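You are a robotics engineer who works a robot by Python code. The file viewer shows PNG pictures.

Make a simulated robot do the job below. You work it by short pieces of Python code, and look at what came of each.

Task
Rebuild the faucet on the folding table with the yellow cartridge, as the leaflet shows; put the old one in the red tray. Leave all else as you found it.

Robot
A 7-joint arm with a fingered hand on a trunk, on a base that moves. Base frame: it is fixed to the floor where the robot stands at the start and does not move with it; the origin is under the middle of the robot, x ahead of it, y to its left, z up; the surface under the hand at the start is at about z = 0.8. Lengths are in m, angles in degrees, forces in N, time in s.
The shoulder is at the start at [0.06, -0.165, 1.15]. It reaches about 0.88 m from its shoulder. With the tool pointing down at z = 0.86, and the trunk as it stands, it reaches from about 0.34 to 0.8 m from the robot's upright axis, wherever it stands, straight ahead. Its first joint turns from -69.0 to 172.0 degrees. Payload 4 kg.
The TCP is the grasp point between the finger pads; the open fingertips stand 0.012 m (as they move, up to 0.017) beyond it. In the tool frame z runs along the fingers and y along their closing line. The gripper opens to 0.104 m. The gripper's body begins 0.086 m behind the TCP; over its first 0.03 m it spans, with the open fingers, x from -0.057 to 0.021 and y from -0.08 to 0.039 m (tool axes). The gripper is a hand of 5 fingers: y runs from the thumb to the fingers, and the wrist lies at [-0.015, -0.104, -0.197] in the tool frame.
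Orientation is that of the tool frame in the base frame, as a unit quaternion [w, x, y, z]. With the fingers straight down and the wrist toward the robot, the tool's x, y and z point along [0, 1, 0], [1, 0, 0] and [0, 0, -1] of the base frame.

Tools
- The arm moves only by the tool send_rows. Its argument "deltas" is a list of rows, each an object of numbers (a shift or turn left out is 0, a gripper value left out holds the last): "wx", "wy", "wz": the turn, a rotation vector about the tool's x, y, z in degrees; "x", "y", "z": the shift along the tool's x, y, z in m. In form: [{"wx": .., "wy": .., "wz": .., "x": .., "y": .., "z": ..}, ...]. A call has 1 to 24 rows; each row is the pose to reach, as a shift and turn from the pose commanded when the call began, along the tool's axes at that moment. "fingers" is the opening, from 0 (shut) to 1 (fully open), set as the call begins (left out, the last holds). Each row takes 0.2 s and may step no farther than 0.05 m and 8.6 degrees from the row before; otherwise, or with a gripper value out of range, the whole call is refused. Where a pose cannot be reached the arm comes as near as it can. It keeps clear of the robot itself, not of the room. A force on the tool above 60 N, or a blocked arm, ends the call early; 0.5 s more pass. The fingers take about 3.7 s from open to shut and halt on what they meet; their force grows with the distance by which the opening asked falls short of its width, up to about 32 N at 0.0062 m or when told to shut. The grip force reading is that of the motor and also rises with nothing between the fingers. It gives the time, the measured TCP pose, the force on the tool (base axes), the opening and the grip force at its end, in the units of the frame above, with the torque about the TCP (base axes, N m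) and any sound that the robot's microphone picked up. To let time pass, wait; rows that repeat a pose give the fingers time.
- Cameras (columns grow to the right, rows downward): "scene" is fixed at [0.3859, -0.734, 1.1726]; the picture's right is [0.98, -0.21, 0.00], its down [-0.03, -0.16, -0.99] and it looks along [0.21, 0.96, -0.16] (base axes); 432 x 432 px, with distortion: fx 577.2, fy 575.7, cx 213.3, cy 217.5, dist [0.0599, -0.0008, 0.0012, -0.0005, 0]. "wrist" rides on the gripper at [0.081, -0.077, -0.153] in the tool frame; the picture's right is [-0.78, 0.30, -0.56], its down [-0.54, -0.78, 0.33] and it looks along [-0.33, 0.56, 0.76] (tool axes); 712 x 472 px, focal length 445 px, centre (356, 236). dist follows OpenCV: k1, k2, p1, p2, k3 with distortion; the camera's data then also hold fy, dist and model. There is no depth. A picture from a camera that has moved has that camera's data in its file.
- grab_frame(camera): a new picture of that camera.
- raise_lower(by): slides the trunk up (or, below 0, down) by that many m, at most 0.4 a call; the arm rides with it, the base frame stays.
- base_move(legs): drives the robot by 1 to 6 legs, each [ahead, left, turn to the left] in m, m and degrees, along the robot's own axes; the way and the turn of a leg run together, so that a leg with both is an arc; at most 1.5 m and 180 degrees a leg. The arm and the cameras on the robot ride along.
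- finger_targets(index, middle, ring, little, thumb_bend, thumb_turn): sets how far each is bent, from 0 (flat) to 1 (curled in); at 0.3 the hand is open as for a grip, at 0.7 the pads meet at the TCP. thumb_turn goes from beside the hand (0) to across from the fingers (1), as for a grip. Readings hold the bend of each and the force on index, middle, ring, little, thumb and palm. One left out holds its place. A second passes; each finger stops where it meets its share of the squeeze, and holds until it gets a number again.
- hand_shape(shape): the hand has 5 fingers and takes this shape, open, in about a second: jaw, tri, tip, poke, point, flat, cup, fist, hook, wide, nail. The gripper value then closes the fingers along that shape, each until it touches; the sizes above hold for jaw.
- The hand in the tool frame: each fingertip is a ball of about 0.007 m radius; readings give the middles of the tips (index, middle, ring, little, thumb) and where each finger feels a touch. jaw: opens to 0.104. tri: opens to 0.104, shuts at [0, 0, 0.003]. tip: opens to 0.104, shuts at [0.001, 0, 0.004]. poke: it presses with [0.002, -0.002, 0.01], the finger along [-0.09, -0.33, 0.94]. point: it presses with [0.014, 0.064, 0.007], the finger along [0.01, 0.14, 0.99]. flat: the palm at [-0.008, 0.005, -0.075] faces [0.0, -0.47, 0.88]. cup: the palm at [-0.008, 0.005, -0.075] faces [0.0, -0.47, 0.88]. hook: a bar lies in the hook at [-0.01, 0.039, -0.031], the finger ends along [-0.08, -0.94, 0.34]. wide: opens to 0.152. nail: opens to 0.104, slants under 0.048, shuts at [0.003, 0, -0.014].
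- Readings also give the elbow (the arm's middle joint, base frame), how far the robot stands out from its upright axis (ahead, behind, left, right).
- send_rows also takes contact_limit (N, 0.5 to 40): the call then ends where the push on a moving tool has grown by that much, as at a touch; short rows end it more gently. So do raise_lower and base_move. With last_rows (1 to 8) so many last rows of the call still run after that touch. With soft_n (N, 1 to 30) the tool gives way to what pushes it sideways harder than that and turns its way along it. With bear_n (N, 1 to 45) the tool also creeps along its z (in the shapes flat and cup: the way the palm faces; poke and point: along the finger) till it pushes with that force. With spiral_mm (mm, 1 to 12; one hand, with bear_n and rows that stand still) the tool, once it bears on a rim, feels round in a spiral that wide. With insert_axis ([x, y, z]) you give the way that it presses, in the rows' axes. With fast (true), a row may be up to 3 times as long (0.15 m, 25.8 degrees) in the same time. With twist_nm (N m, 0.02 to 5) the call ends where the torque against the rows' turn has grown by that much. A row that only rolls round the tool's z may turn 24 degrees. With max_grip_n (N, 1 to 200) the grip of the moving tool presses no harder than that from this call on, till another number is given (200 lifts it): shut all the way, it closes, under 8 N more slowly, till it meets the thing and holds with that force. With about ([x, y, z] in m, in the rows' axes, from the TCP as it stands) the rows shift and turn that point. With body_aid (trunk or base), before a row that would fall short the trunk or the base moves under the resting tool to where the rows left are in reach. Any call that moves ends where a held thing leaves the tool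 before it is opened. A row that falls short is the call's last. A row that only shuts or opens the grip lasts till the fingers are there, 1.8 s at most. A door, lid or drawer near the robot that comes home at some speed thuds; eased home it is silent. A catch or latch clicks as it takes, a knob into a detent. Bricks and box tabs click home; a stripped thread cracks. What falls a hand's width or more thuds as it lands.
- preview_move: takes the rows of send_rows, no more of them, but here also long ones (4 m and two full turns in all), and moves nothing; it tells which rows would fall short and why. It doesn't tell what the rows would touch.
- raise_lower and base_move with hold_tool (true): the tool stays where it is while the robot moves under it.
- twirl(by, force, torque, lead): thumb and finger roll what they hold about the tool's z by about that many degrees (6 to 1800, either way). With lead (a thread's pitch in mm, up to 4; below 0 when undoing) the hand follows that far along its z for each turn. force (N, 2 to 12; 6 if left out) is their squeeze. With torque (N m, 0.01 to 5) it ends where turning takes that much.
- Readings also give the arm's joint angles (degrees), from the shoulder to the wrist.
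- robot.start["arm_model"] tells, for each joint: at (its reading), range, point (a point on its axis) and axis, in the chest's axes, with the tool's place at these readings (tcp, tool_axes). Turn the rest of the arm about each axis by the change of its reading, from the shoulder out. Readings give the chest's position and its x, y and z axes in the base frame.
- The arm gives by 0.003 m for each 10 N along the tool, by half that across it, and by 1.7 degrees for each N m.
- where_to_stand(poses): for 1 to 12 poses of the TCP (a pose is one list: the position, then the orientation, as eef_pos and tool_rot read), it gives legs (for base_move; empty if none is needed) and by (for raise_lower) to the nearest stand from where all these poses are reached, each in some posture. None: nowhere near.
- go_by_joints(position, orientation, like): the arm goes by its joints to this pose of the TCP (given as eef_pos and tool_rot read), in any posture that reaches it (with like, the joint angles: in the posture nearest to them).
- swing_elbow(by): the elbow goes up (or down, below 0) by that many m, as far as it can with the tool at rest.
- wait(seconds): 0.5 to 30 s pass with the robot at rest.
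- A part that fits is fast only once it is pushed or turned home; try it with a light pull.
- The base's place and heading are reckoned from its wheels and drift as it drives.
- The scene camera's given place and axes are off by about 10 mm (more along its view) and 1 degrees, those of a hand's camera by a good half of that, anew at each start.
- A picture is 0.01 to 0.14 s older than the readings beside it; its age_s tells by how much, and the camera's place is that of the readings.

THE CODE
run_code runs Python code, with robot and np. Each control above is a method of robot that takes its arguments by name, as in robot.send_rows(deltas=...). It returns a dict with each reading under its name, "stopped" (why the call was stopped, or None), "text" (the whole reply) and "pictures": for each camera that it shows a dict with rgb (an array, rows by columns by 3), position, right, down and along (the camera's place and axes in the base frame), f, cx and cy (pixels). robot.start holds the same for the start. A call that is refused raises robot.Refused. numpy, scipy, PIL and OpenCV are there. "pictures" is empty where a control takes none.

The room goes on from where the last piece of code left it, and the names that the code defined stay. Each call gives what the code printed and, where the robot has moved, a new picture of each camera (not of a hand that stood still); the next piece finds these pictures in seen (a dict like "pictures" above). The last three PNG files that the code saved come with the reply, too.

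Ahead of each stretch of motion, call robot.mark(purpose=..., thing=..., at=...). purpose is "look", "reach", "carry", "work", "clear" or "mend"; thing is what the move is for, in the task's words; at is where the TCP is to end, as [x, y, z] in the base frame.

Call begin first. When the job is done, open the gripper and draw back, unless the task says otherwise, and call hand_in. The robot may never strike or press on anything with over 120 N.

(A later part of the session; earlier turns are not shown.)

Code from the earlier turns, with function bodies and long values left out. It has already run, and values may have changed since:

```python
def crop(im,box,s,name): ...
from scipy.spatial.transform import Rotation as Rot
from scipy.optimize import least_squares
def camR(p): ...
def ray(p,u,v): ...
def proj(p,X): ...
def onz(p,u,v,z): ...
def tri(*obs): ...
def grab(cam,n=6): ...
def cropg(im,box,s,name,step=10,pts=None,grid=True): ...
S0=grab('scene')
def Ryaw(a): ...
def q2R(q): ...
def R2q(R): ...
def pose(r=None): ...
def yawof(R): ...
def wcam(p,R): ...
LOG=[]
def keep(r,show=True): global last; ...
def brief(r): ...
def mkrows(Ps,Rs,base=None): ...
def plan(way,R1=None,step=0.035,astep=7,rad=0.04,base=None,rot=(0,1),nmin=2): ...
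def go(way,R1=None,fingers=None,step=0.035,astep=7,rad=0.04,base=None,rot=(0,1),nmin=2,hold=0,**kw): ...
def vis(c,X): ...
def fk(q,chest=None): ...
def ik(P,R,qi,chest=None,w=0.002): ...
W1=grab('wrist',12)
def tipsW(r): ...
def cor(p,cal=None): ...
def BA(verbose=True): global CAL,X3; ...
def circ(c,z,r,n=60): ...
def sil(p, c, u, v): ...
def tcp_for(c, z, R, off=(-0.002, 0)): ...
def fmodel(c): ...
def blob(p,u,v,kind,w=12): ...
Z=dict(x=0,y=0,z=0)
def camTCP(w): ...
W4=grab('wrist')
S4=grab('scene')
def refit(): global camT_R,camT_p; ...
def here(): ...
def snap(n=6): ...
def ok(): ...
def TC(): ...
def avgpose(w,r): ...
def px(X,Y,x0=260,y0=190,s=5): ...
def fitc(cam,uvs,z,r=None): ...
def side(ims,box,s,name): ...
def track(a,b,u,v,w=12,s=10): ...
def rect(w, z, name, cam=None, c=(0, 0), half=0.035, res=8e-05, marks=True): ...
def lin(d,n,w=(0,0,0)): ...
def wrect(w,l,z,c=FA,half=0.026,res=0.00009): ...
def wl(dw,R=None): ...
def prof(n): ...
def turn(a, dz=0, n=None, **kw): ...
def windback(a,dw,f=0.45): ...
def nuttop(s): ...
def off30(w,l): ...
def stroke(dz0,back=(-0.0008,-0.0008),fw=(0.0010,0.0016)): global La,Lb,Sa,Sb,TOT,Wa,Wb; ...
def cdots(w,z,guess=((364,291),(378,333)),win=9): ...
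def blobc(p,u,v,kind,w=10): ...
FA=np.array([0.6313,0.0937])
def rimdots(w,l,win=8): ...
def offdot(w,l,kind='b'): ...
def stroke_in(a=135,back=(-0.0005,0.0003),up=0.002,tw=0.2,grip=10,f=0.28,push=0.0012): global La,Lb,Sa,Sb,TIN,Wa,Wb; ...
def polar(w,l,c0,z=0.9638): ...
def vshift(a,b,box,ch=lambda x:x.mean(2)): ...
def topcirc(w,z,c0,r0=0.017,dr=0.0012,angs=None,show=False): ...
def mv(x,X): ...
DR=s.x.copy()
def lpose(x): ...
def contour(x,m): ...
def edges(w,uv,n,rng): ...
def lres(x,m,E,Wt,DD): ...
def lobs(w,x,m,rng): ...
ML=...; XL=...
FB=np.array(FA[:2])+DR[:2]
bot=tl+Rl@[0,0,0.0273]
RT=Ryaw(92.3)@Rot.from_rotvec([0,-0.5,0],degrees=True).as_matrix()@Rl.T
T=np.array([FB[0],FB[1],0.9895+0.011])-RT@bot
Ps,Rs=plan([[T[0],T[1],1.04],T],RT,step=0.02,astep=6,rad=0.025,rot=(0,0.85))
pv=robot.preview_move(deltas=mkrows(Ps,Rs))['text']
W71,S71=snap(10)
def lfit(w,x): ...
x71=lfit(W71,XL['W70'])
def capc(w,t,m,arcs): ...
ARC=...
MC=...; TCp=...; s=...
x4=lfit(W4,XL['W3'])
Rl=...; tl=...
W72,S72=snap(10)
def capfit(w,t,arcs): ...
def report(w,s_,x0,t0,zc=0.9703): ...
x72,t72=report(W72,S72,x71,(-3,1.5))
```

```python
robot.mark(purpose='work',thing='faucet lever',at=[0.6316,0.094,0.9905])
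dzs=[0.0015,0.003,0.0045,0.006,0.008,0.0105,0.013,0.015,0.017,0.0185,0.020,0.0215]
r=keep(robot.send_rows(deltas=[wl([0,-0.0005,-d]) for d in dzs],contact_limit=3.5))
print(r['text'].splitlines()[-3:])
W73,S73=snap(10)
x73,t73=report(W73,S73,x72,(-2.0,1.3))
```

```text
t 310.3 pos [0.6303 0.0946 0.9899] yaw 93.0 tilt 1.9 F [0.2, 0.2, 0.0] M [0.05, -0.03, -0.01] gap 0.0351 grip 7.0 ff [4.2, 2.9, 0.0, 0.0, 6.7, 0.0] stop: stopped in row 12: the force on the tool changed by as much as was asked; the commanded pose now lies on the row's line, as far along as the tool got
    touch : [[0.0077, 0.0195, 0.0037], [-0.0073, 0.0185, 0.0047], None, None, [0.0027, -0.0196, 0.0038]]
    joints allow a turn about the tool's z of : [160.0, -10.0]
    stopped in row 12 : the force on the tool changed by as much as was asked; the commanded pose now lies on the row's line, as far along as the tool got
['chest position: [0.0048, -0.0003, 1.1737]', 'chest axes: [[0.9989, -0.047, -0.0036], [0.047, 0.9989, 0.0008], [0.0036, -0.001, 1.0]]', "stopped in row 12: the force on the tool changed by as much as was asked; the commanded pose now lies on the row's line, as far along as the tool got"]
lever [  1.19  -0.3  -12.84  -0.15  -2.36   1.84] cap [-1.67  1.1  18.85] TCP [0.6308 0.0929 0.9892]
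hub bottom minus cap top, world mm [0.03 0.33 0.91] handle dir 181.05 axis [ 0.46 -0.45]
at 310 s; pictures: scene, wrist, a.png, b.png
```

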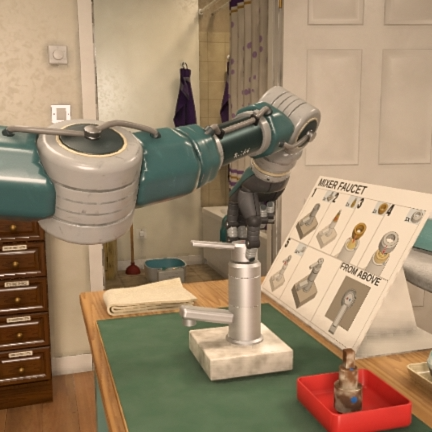

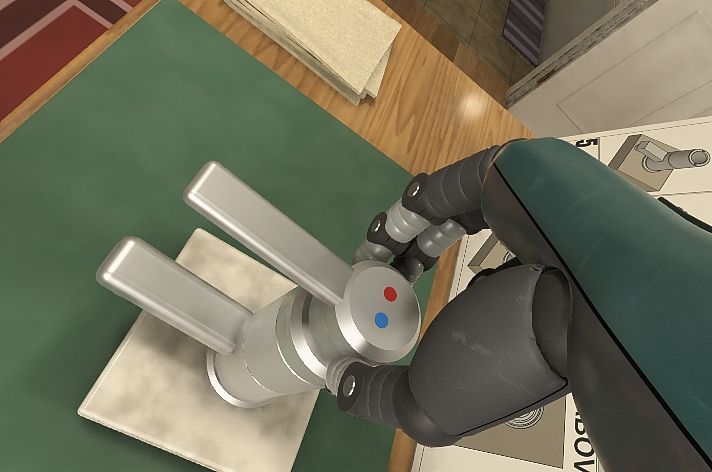

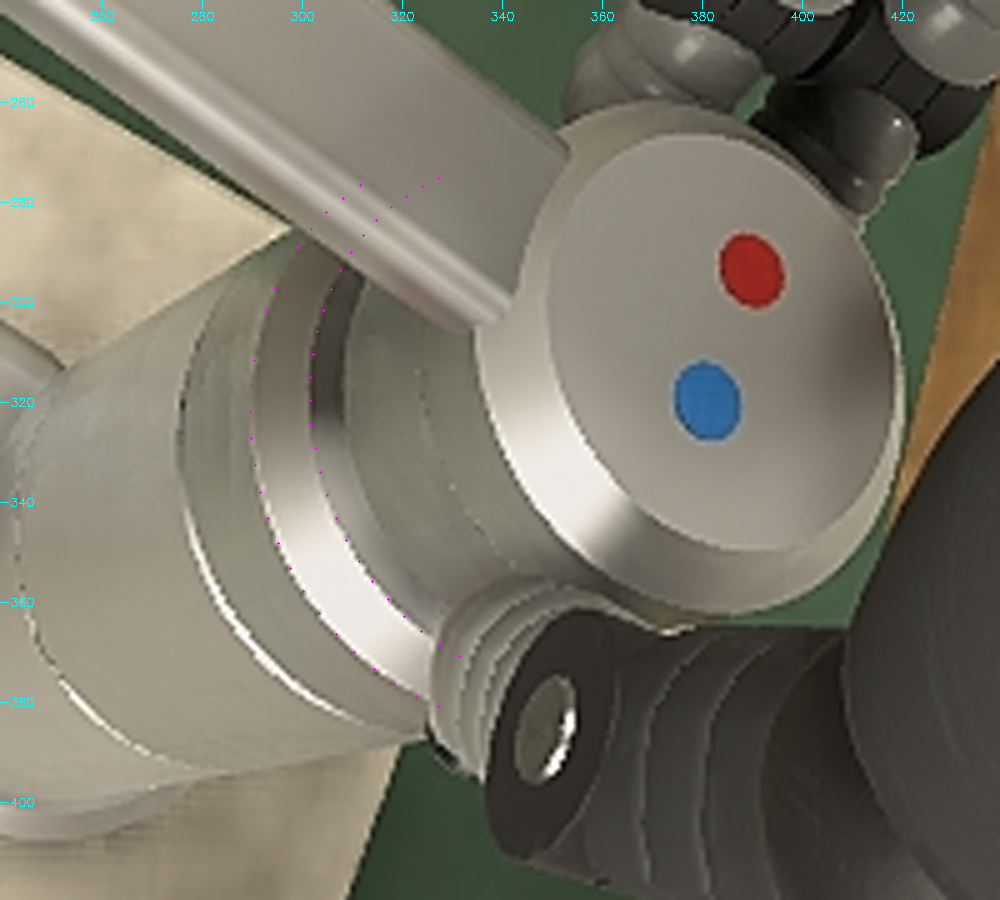

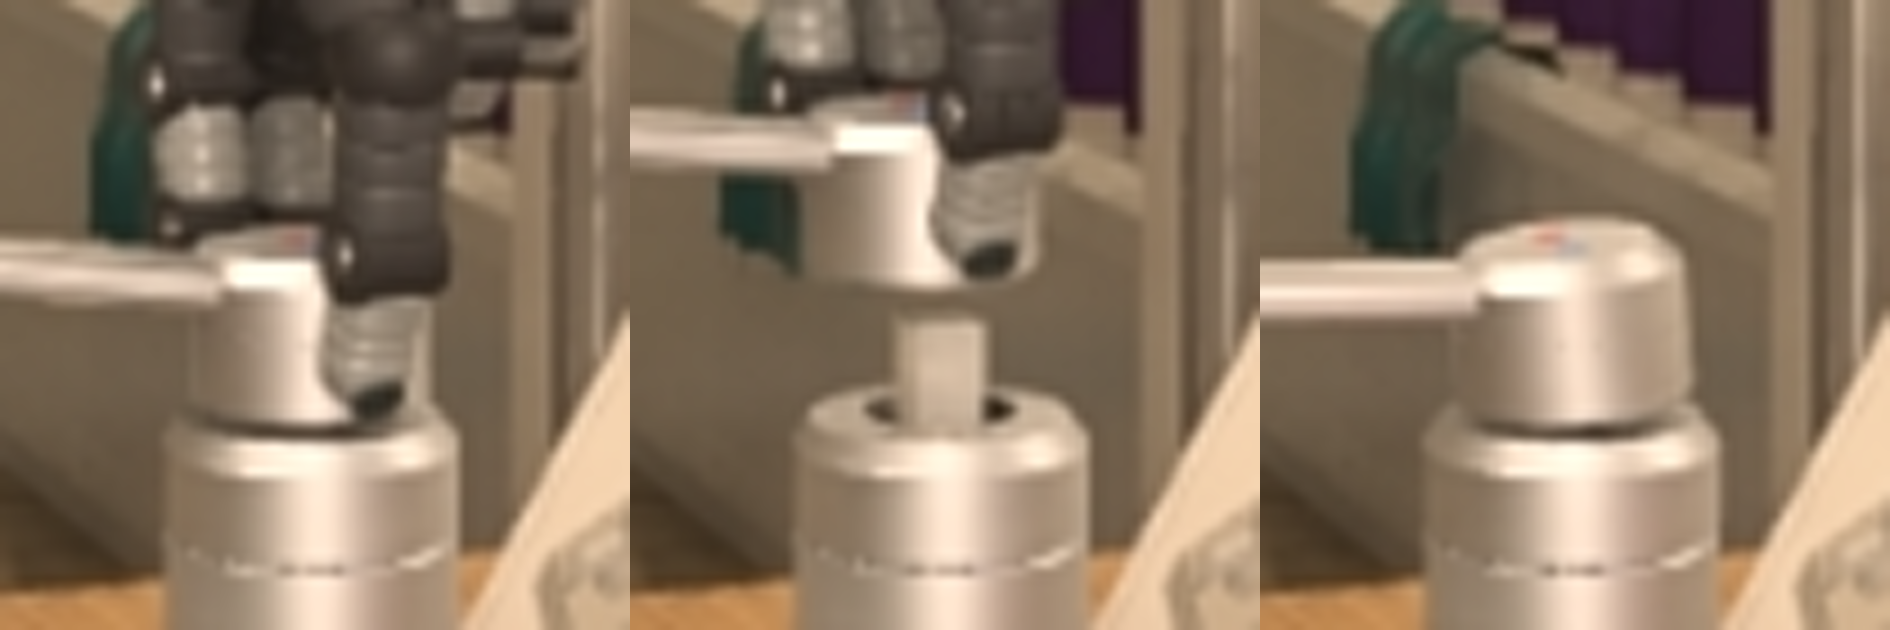

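```python
for i,r in enumerate(LOG):
    ls=[l for l in r['text'].splitlines() if any(k in l.lower() for k in ('sound','heard','click','snap','pop','thud','microph'))]
    if ls: print(i,r['clock'],r['eef_pos'],r['force'],r['grasp_force'],ls)
print(LOG[5]['text'])
for i,r in enumerate(LOG[-26:-14]): print(r['clock'],r['eef_pos'],r['force'],r['grasp_force'],r['finger_gap'],r['stopped'])
print(blobc(S0,242,241.5,'r',3),blobc(S73,242.3,241.5,'r',3))
```

```text
6 15.2 [0.5517, 0.2502, 0.9874] [0.0, 0.1, -0.5] 0.1 ['heard: thud, thud']
7 18.4 [0.551, 0.2484, 0.9665] [0.6, 0.6, 0.6] 3.2 ['heard: thud']
12 29.9 [0.6278, 0.092, 0.9781] [0.2, 0.5, -0.9] 10.0 ['heard: pop']
105 254.7 [0.6295, 0.0959, 0.966] [-2.5, 0.3, 0.6] 5.9 ['heard: snap']
clock: 13.2
eef_pos: [0.6309, 0.0921, 1.0196]
tool_rot: [0.001, 0.131, 0.991, -0.001]
force: [0.4, -0.7, -0.9]
moment: [-0.03, -0.05, -0.02]
finger_gap: 0.0304
grasp_force: 22.2
shape: tri
bend: [0.56, 0.58, 1.0, 1.0, 0.58, 1.0]
finger forces: [10.2, 10.5, 0.0, 0.0, 20.8, 0.0]
fingertips: [[0.0088, 0.025, 0.0044], [-0.0094, 0.023, 0.004], [-0.0249, -0.0047, -0.0651], [-0.0369, -0.006, -0.0696], [0.0006, -0.024, 0.0026]]
touch: [[0.0081, 0.0214, 0.0038], [-0.0068, 0.0191, 0.0043], -, -, [0.0014, -0.0188, 0.0022]]
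joint angles: [88.8, 14.8, -75.0, 64.6, 98.7, -69.5, -27.4]
elbow: [0.3967, -0.2325, 1.1485]
joints allow a turn about the tool's z of: [160.0, -40.0]
trunk travel left (down, up): [-0.645, 0.265]
robot x, y, heading: [0.0039, -0.0041, 0.0]
stands out: [0.697, 0.24, 0.24, 0.311]
chest position: [0.0046, -0.0019, 1.1541]
chest axes: [[1.0, 0.0, -0.0036], [0.0, 1.0, 0.0013], [0.0036, -0.0013, 1.0]]
231.5 [0.6294, 0.0915, 0.9629] [0.0, -4.5, 0.1] 17.9 0.0333 None
235.8 [0.6261, 0.0933, 0.9632] [-3.3, -2.6, -0.9] 18.3 0.0332 None
238.4 [0.6277, 0.0939, 0.964] [-2.1, -1.4, 0.0] 24.0 0.0312 stopped in row 9: the torque grew by the amount asked; the commanded pose is now the measured one
239.1 [0.6289, 0.0946, 0.9636] [-1.4, 1.0, -0.5] 0.1 0.0363 None
244.8 [0.5552, 0.2336, 0.8415] [-0.2, 0.4, -0.5] 0.1 0.0644 None
246.1 [0.5549, 0.2348, 0.8248] [0.2, 0.4, -0.2] 0.0 0.0555 None
247.6 [0.5537, 0.2352, 0.8251] [-0.6, -0.2, 0.2] 5.7 0.0447 None
251.4 [0.6309, 0.094, 1.0064] [0.0, -1.2, 0.0] 6.2 0.0446 None
254.7 [0.6295, 0.0959, 0.966] [-2.5, 0.3, 0.6] 5.9 0.0443 stopped in row 14: the force on the tool changed by as much as was asked; the commanded pose now lies on the row's line, as far along as the tool got
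255.9 [0.6309, 0.0957, 0.9665] [-1.6, -0.1, -0.1] 5.6 0.0436 stopped in row 4: the force on the tool changed by as much as was asked; the commanded pose now lies on the row's line, as far along as the tool got
260.5 [0.5302, 0.1646, 1.0195] [-0.1, 0.5, 0.1] 0.0 0.0622 None
265.2 [-0.24, 0.4992, 1.0206] [-0.2, -0.5, -0.6] 0.0 0.0622 None
(241.66666666666666, 240.88888888888889) (242.63636363636363, 240.72727272727272)
at 310 s; pictures: none, as the robot has not moved
```

```python
r=keep(robot.send_rows(deltas=[Z,Z]+[wl([0,0,-d]) for d in (0.001,0.002,0.003,0.004,0.005)],max_grip_n=16,contact_limit=10))
print([l for l in r['text'].splitlines() if 'heard' in l])
W74,S74=snap(10)
x74,t74=report(W74,S74,x73,(-1.7,1.1))
print(vshift(S73,S74,(232,242,245,265)))
```

```text
t 312.1 pos [0.6313 0.094  0.9891] yaw 93.0 tilt 1.8 F [1.3, 0.3, 8.2] M [0.01, 0.01, 0.0] gap 0.034 grip 15.5 ff [8.3, 6.9, 0.0, 0.0, 14.8, 0.1] stop: None
    touch : [[0.0079, 0.0188, 0.0032], [-0.0064, 0.0193, 0.0036], None, None, [0.0016, -0.0196, 0.003]]
    joints allow a turn about the tool's z of : [160.0, -20.0]
[]
lever [  1.04  -0.16 -13.76  -0.52  -1.68   0.09] cap [-2.67  1.86 19.32] TCP [0.6312 0.0935 0.9896]
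hub bottom minus cap top, world mm [-1.06 -0.14  2.33] handle dir 182.93 axis [-0.06  0.1 ]
(-0.16, 0.995)
at 312 s; pictures: scene, wrist, a.png, b.png
```

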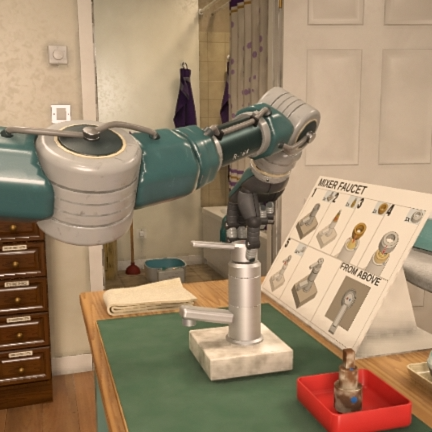

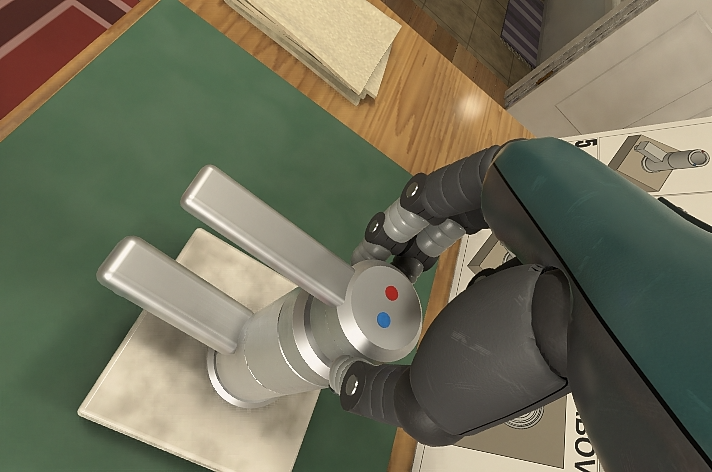

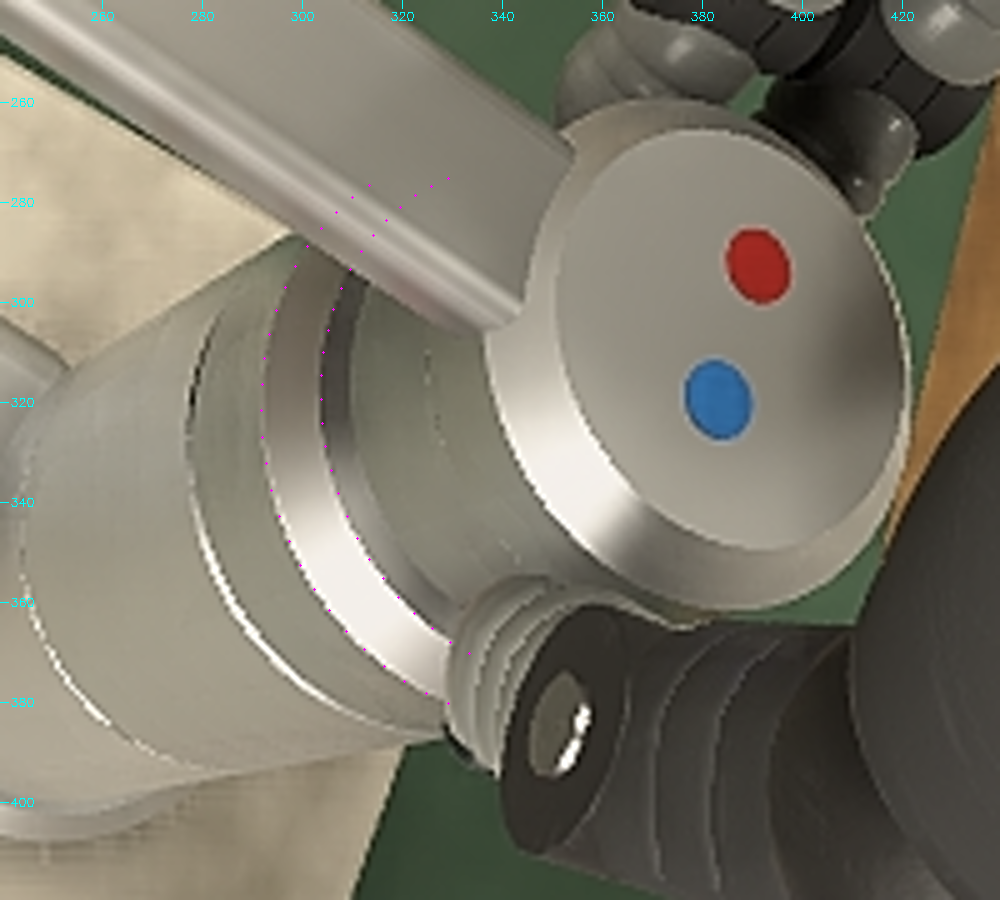

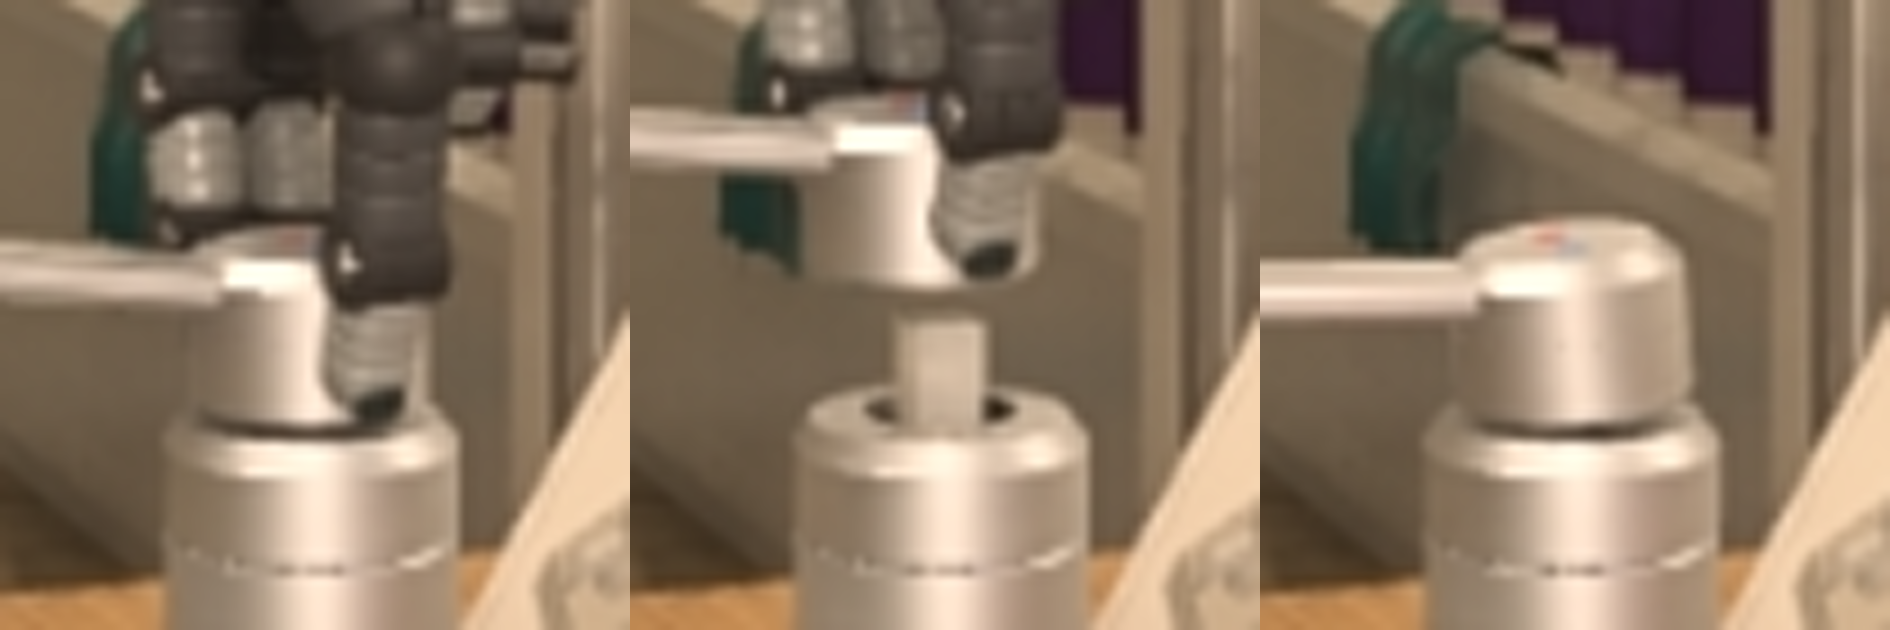

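```python
robot.mark(purpose='clear',thing='faucet lever',at=[0.49,-0.08,1.11])
p,R=pose(); pc=p-[0,0,0.003]   # the commanded pose lies 3 mm under the measured one while pressing
Ps,Rs=plan([[p[0],p[1],1.085],[0.49,-0.08,1.11]],Ryaw(20),step=0.03,astep=7,rad=0.04,rot=(0.22,1),base=(p,R))
Ps=[p]*3+Ps; Rs=[R]*3+Rs
rows=mkrows(Ps,Rs,(pc,R)); print(len(rows))
pv=robot.preview_move(deltas=rows)['text']; print(pv); assert pv.startswith('every row')
r=keep(robot.send_rows(deltas=rows,fingers=0.8))
print([l for l in r['text'].splitlines() if 'heard' in l])
W75,S75=snap(10)
side([S75,S0],(175,225,280,300),9,'a.png')
side([S75,S0],(0,0,432,432),2,'b.png')
side([W75,W1],(0,0,712,472),1,'c.png')
print(vshift(S0,S75,(232,240,258,265)),vshift(S0,S75,(192,241,215,253)),vshift(S0,S75,(226,262,262,284)))
```

```text
20
every row is in reach
fingertips at the last pose, as now bent (base frame): [[0.511, -0.062, 1.106], [0.516, -0.08, 1.107], [0.496, -0.104, 1.175], [0.5, -0.115, 1.181], [0.468, -0.088, 1.107]]
t 317.0 pos [ 0.491  -0.0796  1.112 ] yaw 20.2 tilt 0.3 F [0.2, 0.6, -0.2] M [-0.02, -0.02, 0.02] gap 0.084 grip 0.0 ff [0.0, 0.0, 0.0, 0.1, 0.0, 0.0] stop: None
    joints allow a turn about the tool's z of : [160.0, -190.0]
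[]
(-0.09, 0.994) (-0.16, 0.997) (-0.06, 0.997)
at 317 s; pictures: scene, wrist, a.png, b.png, c.png
```

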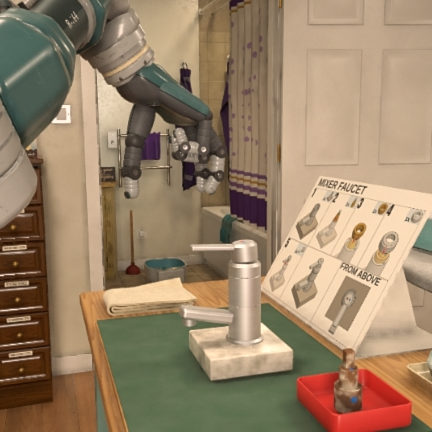

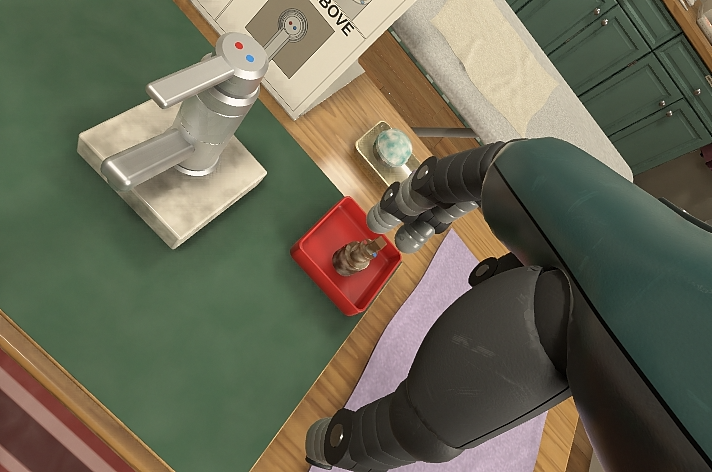

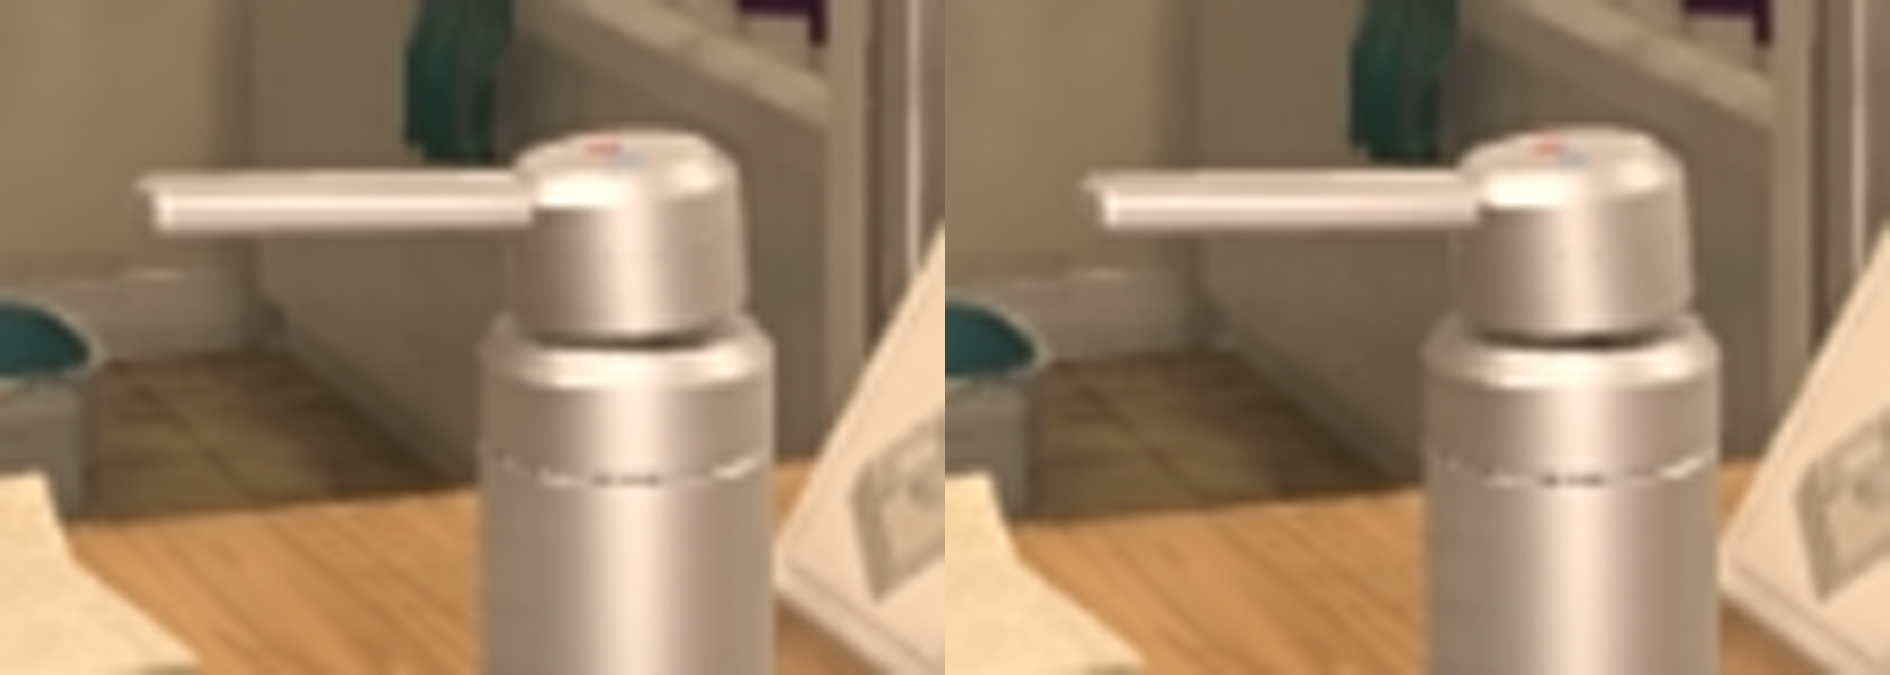

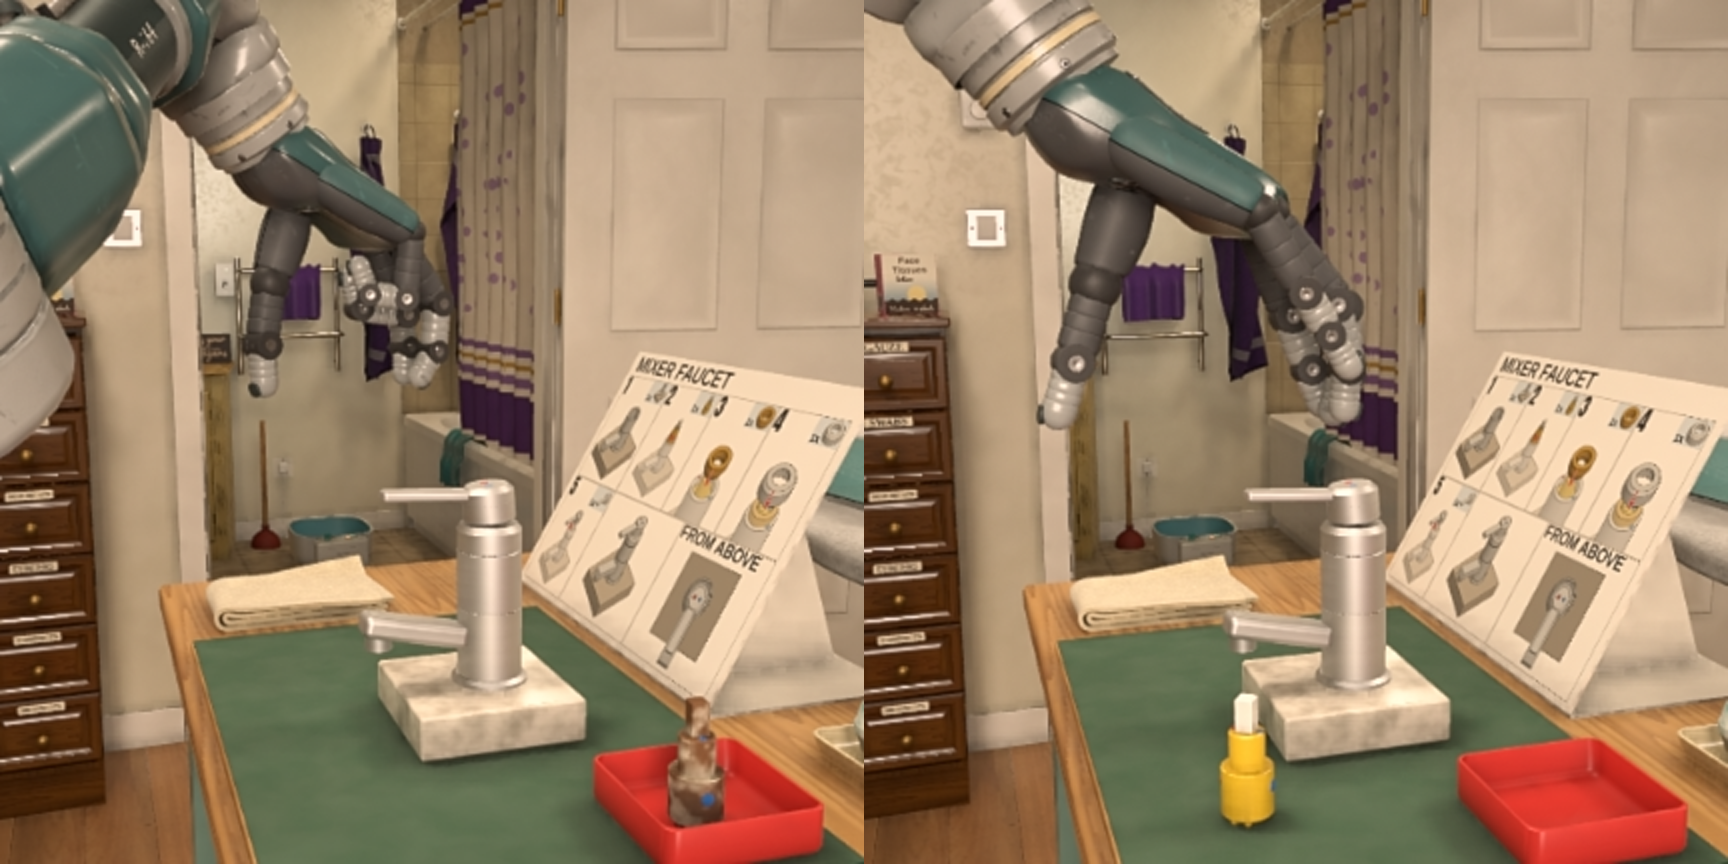

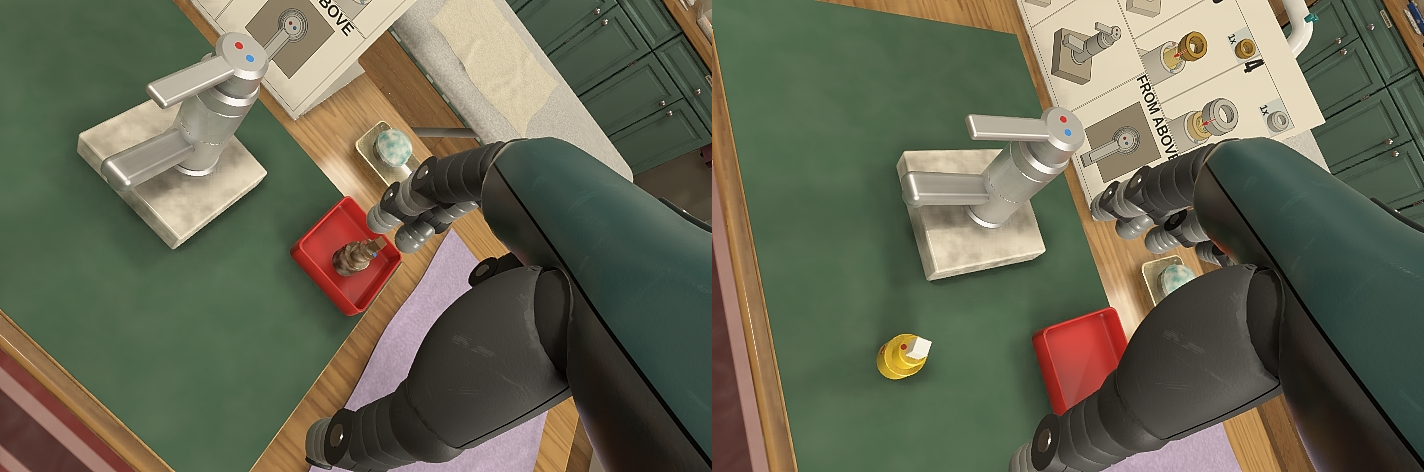

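Request:
hand_in()

```text
Handed in.
```

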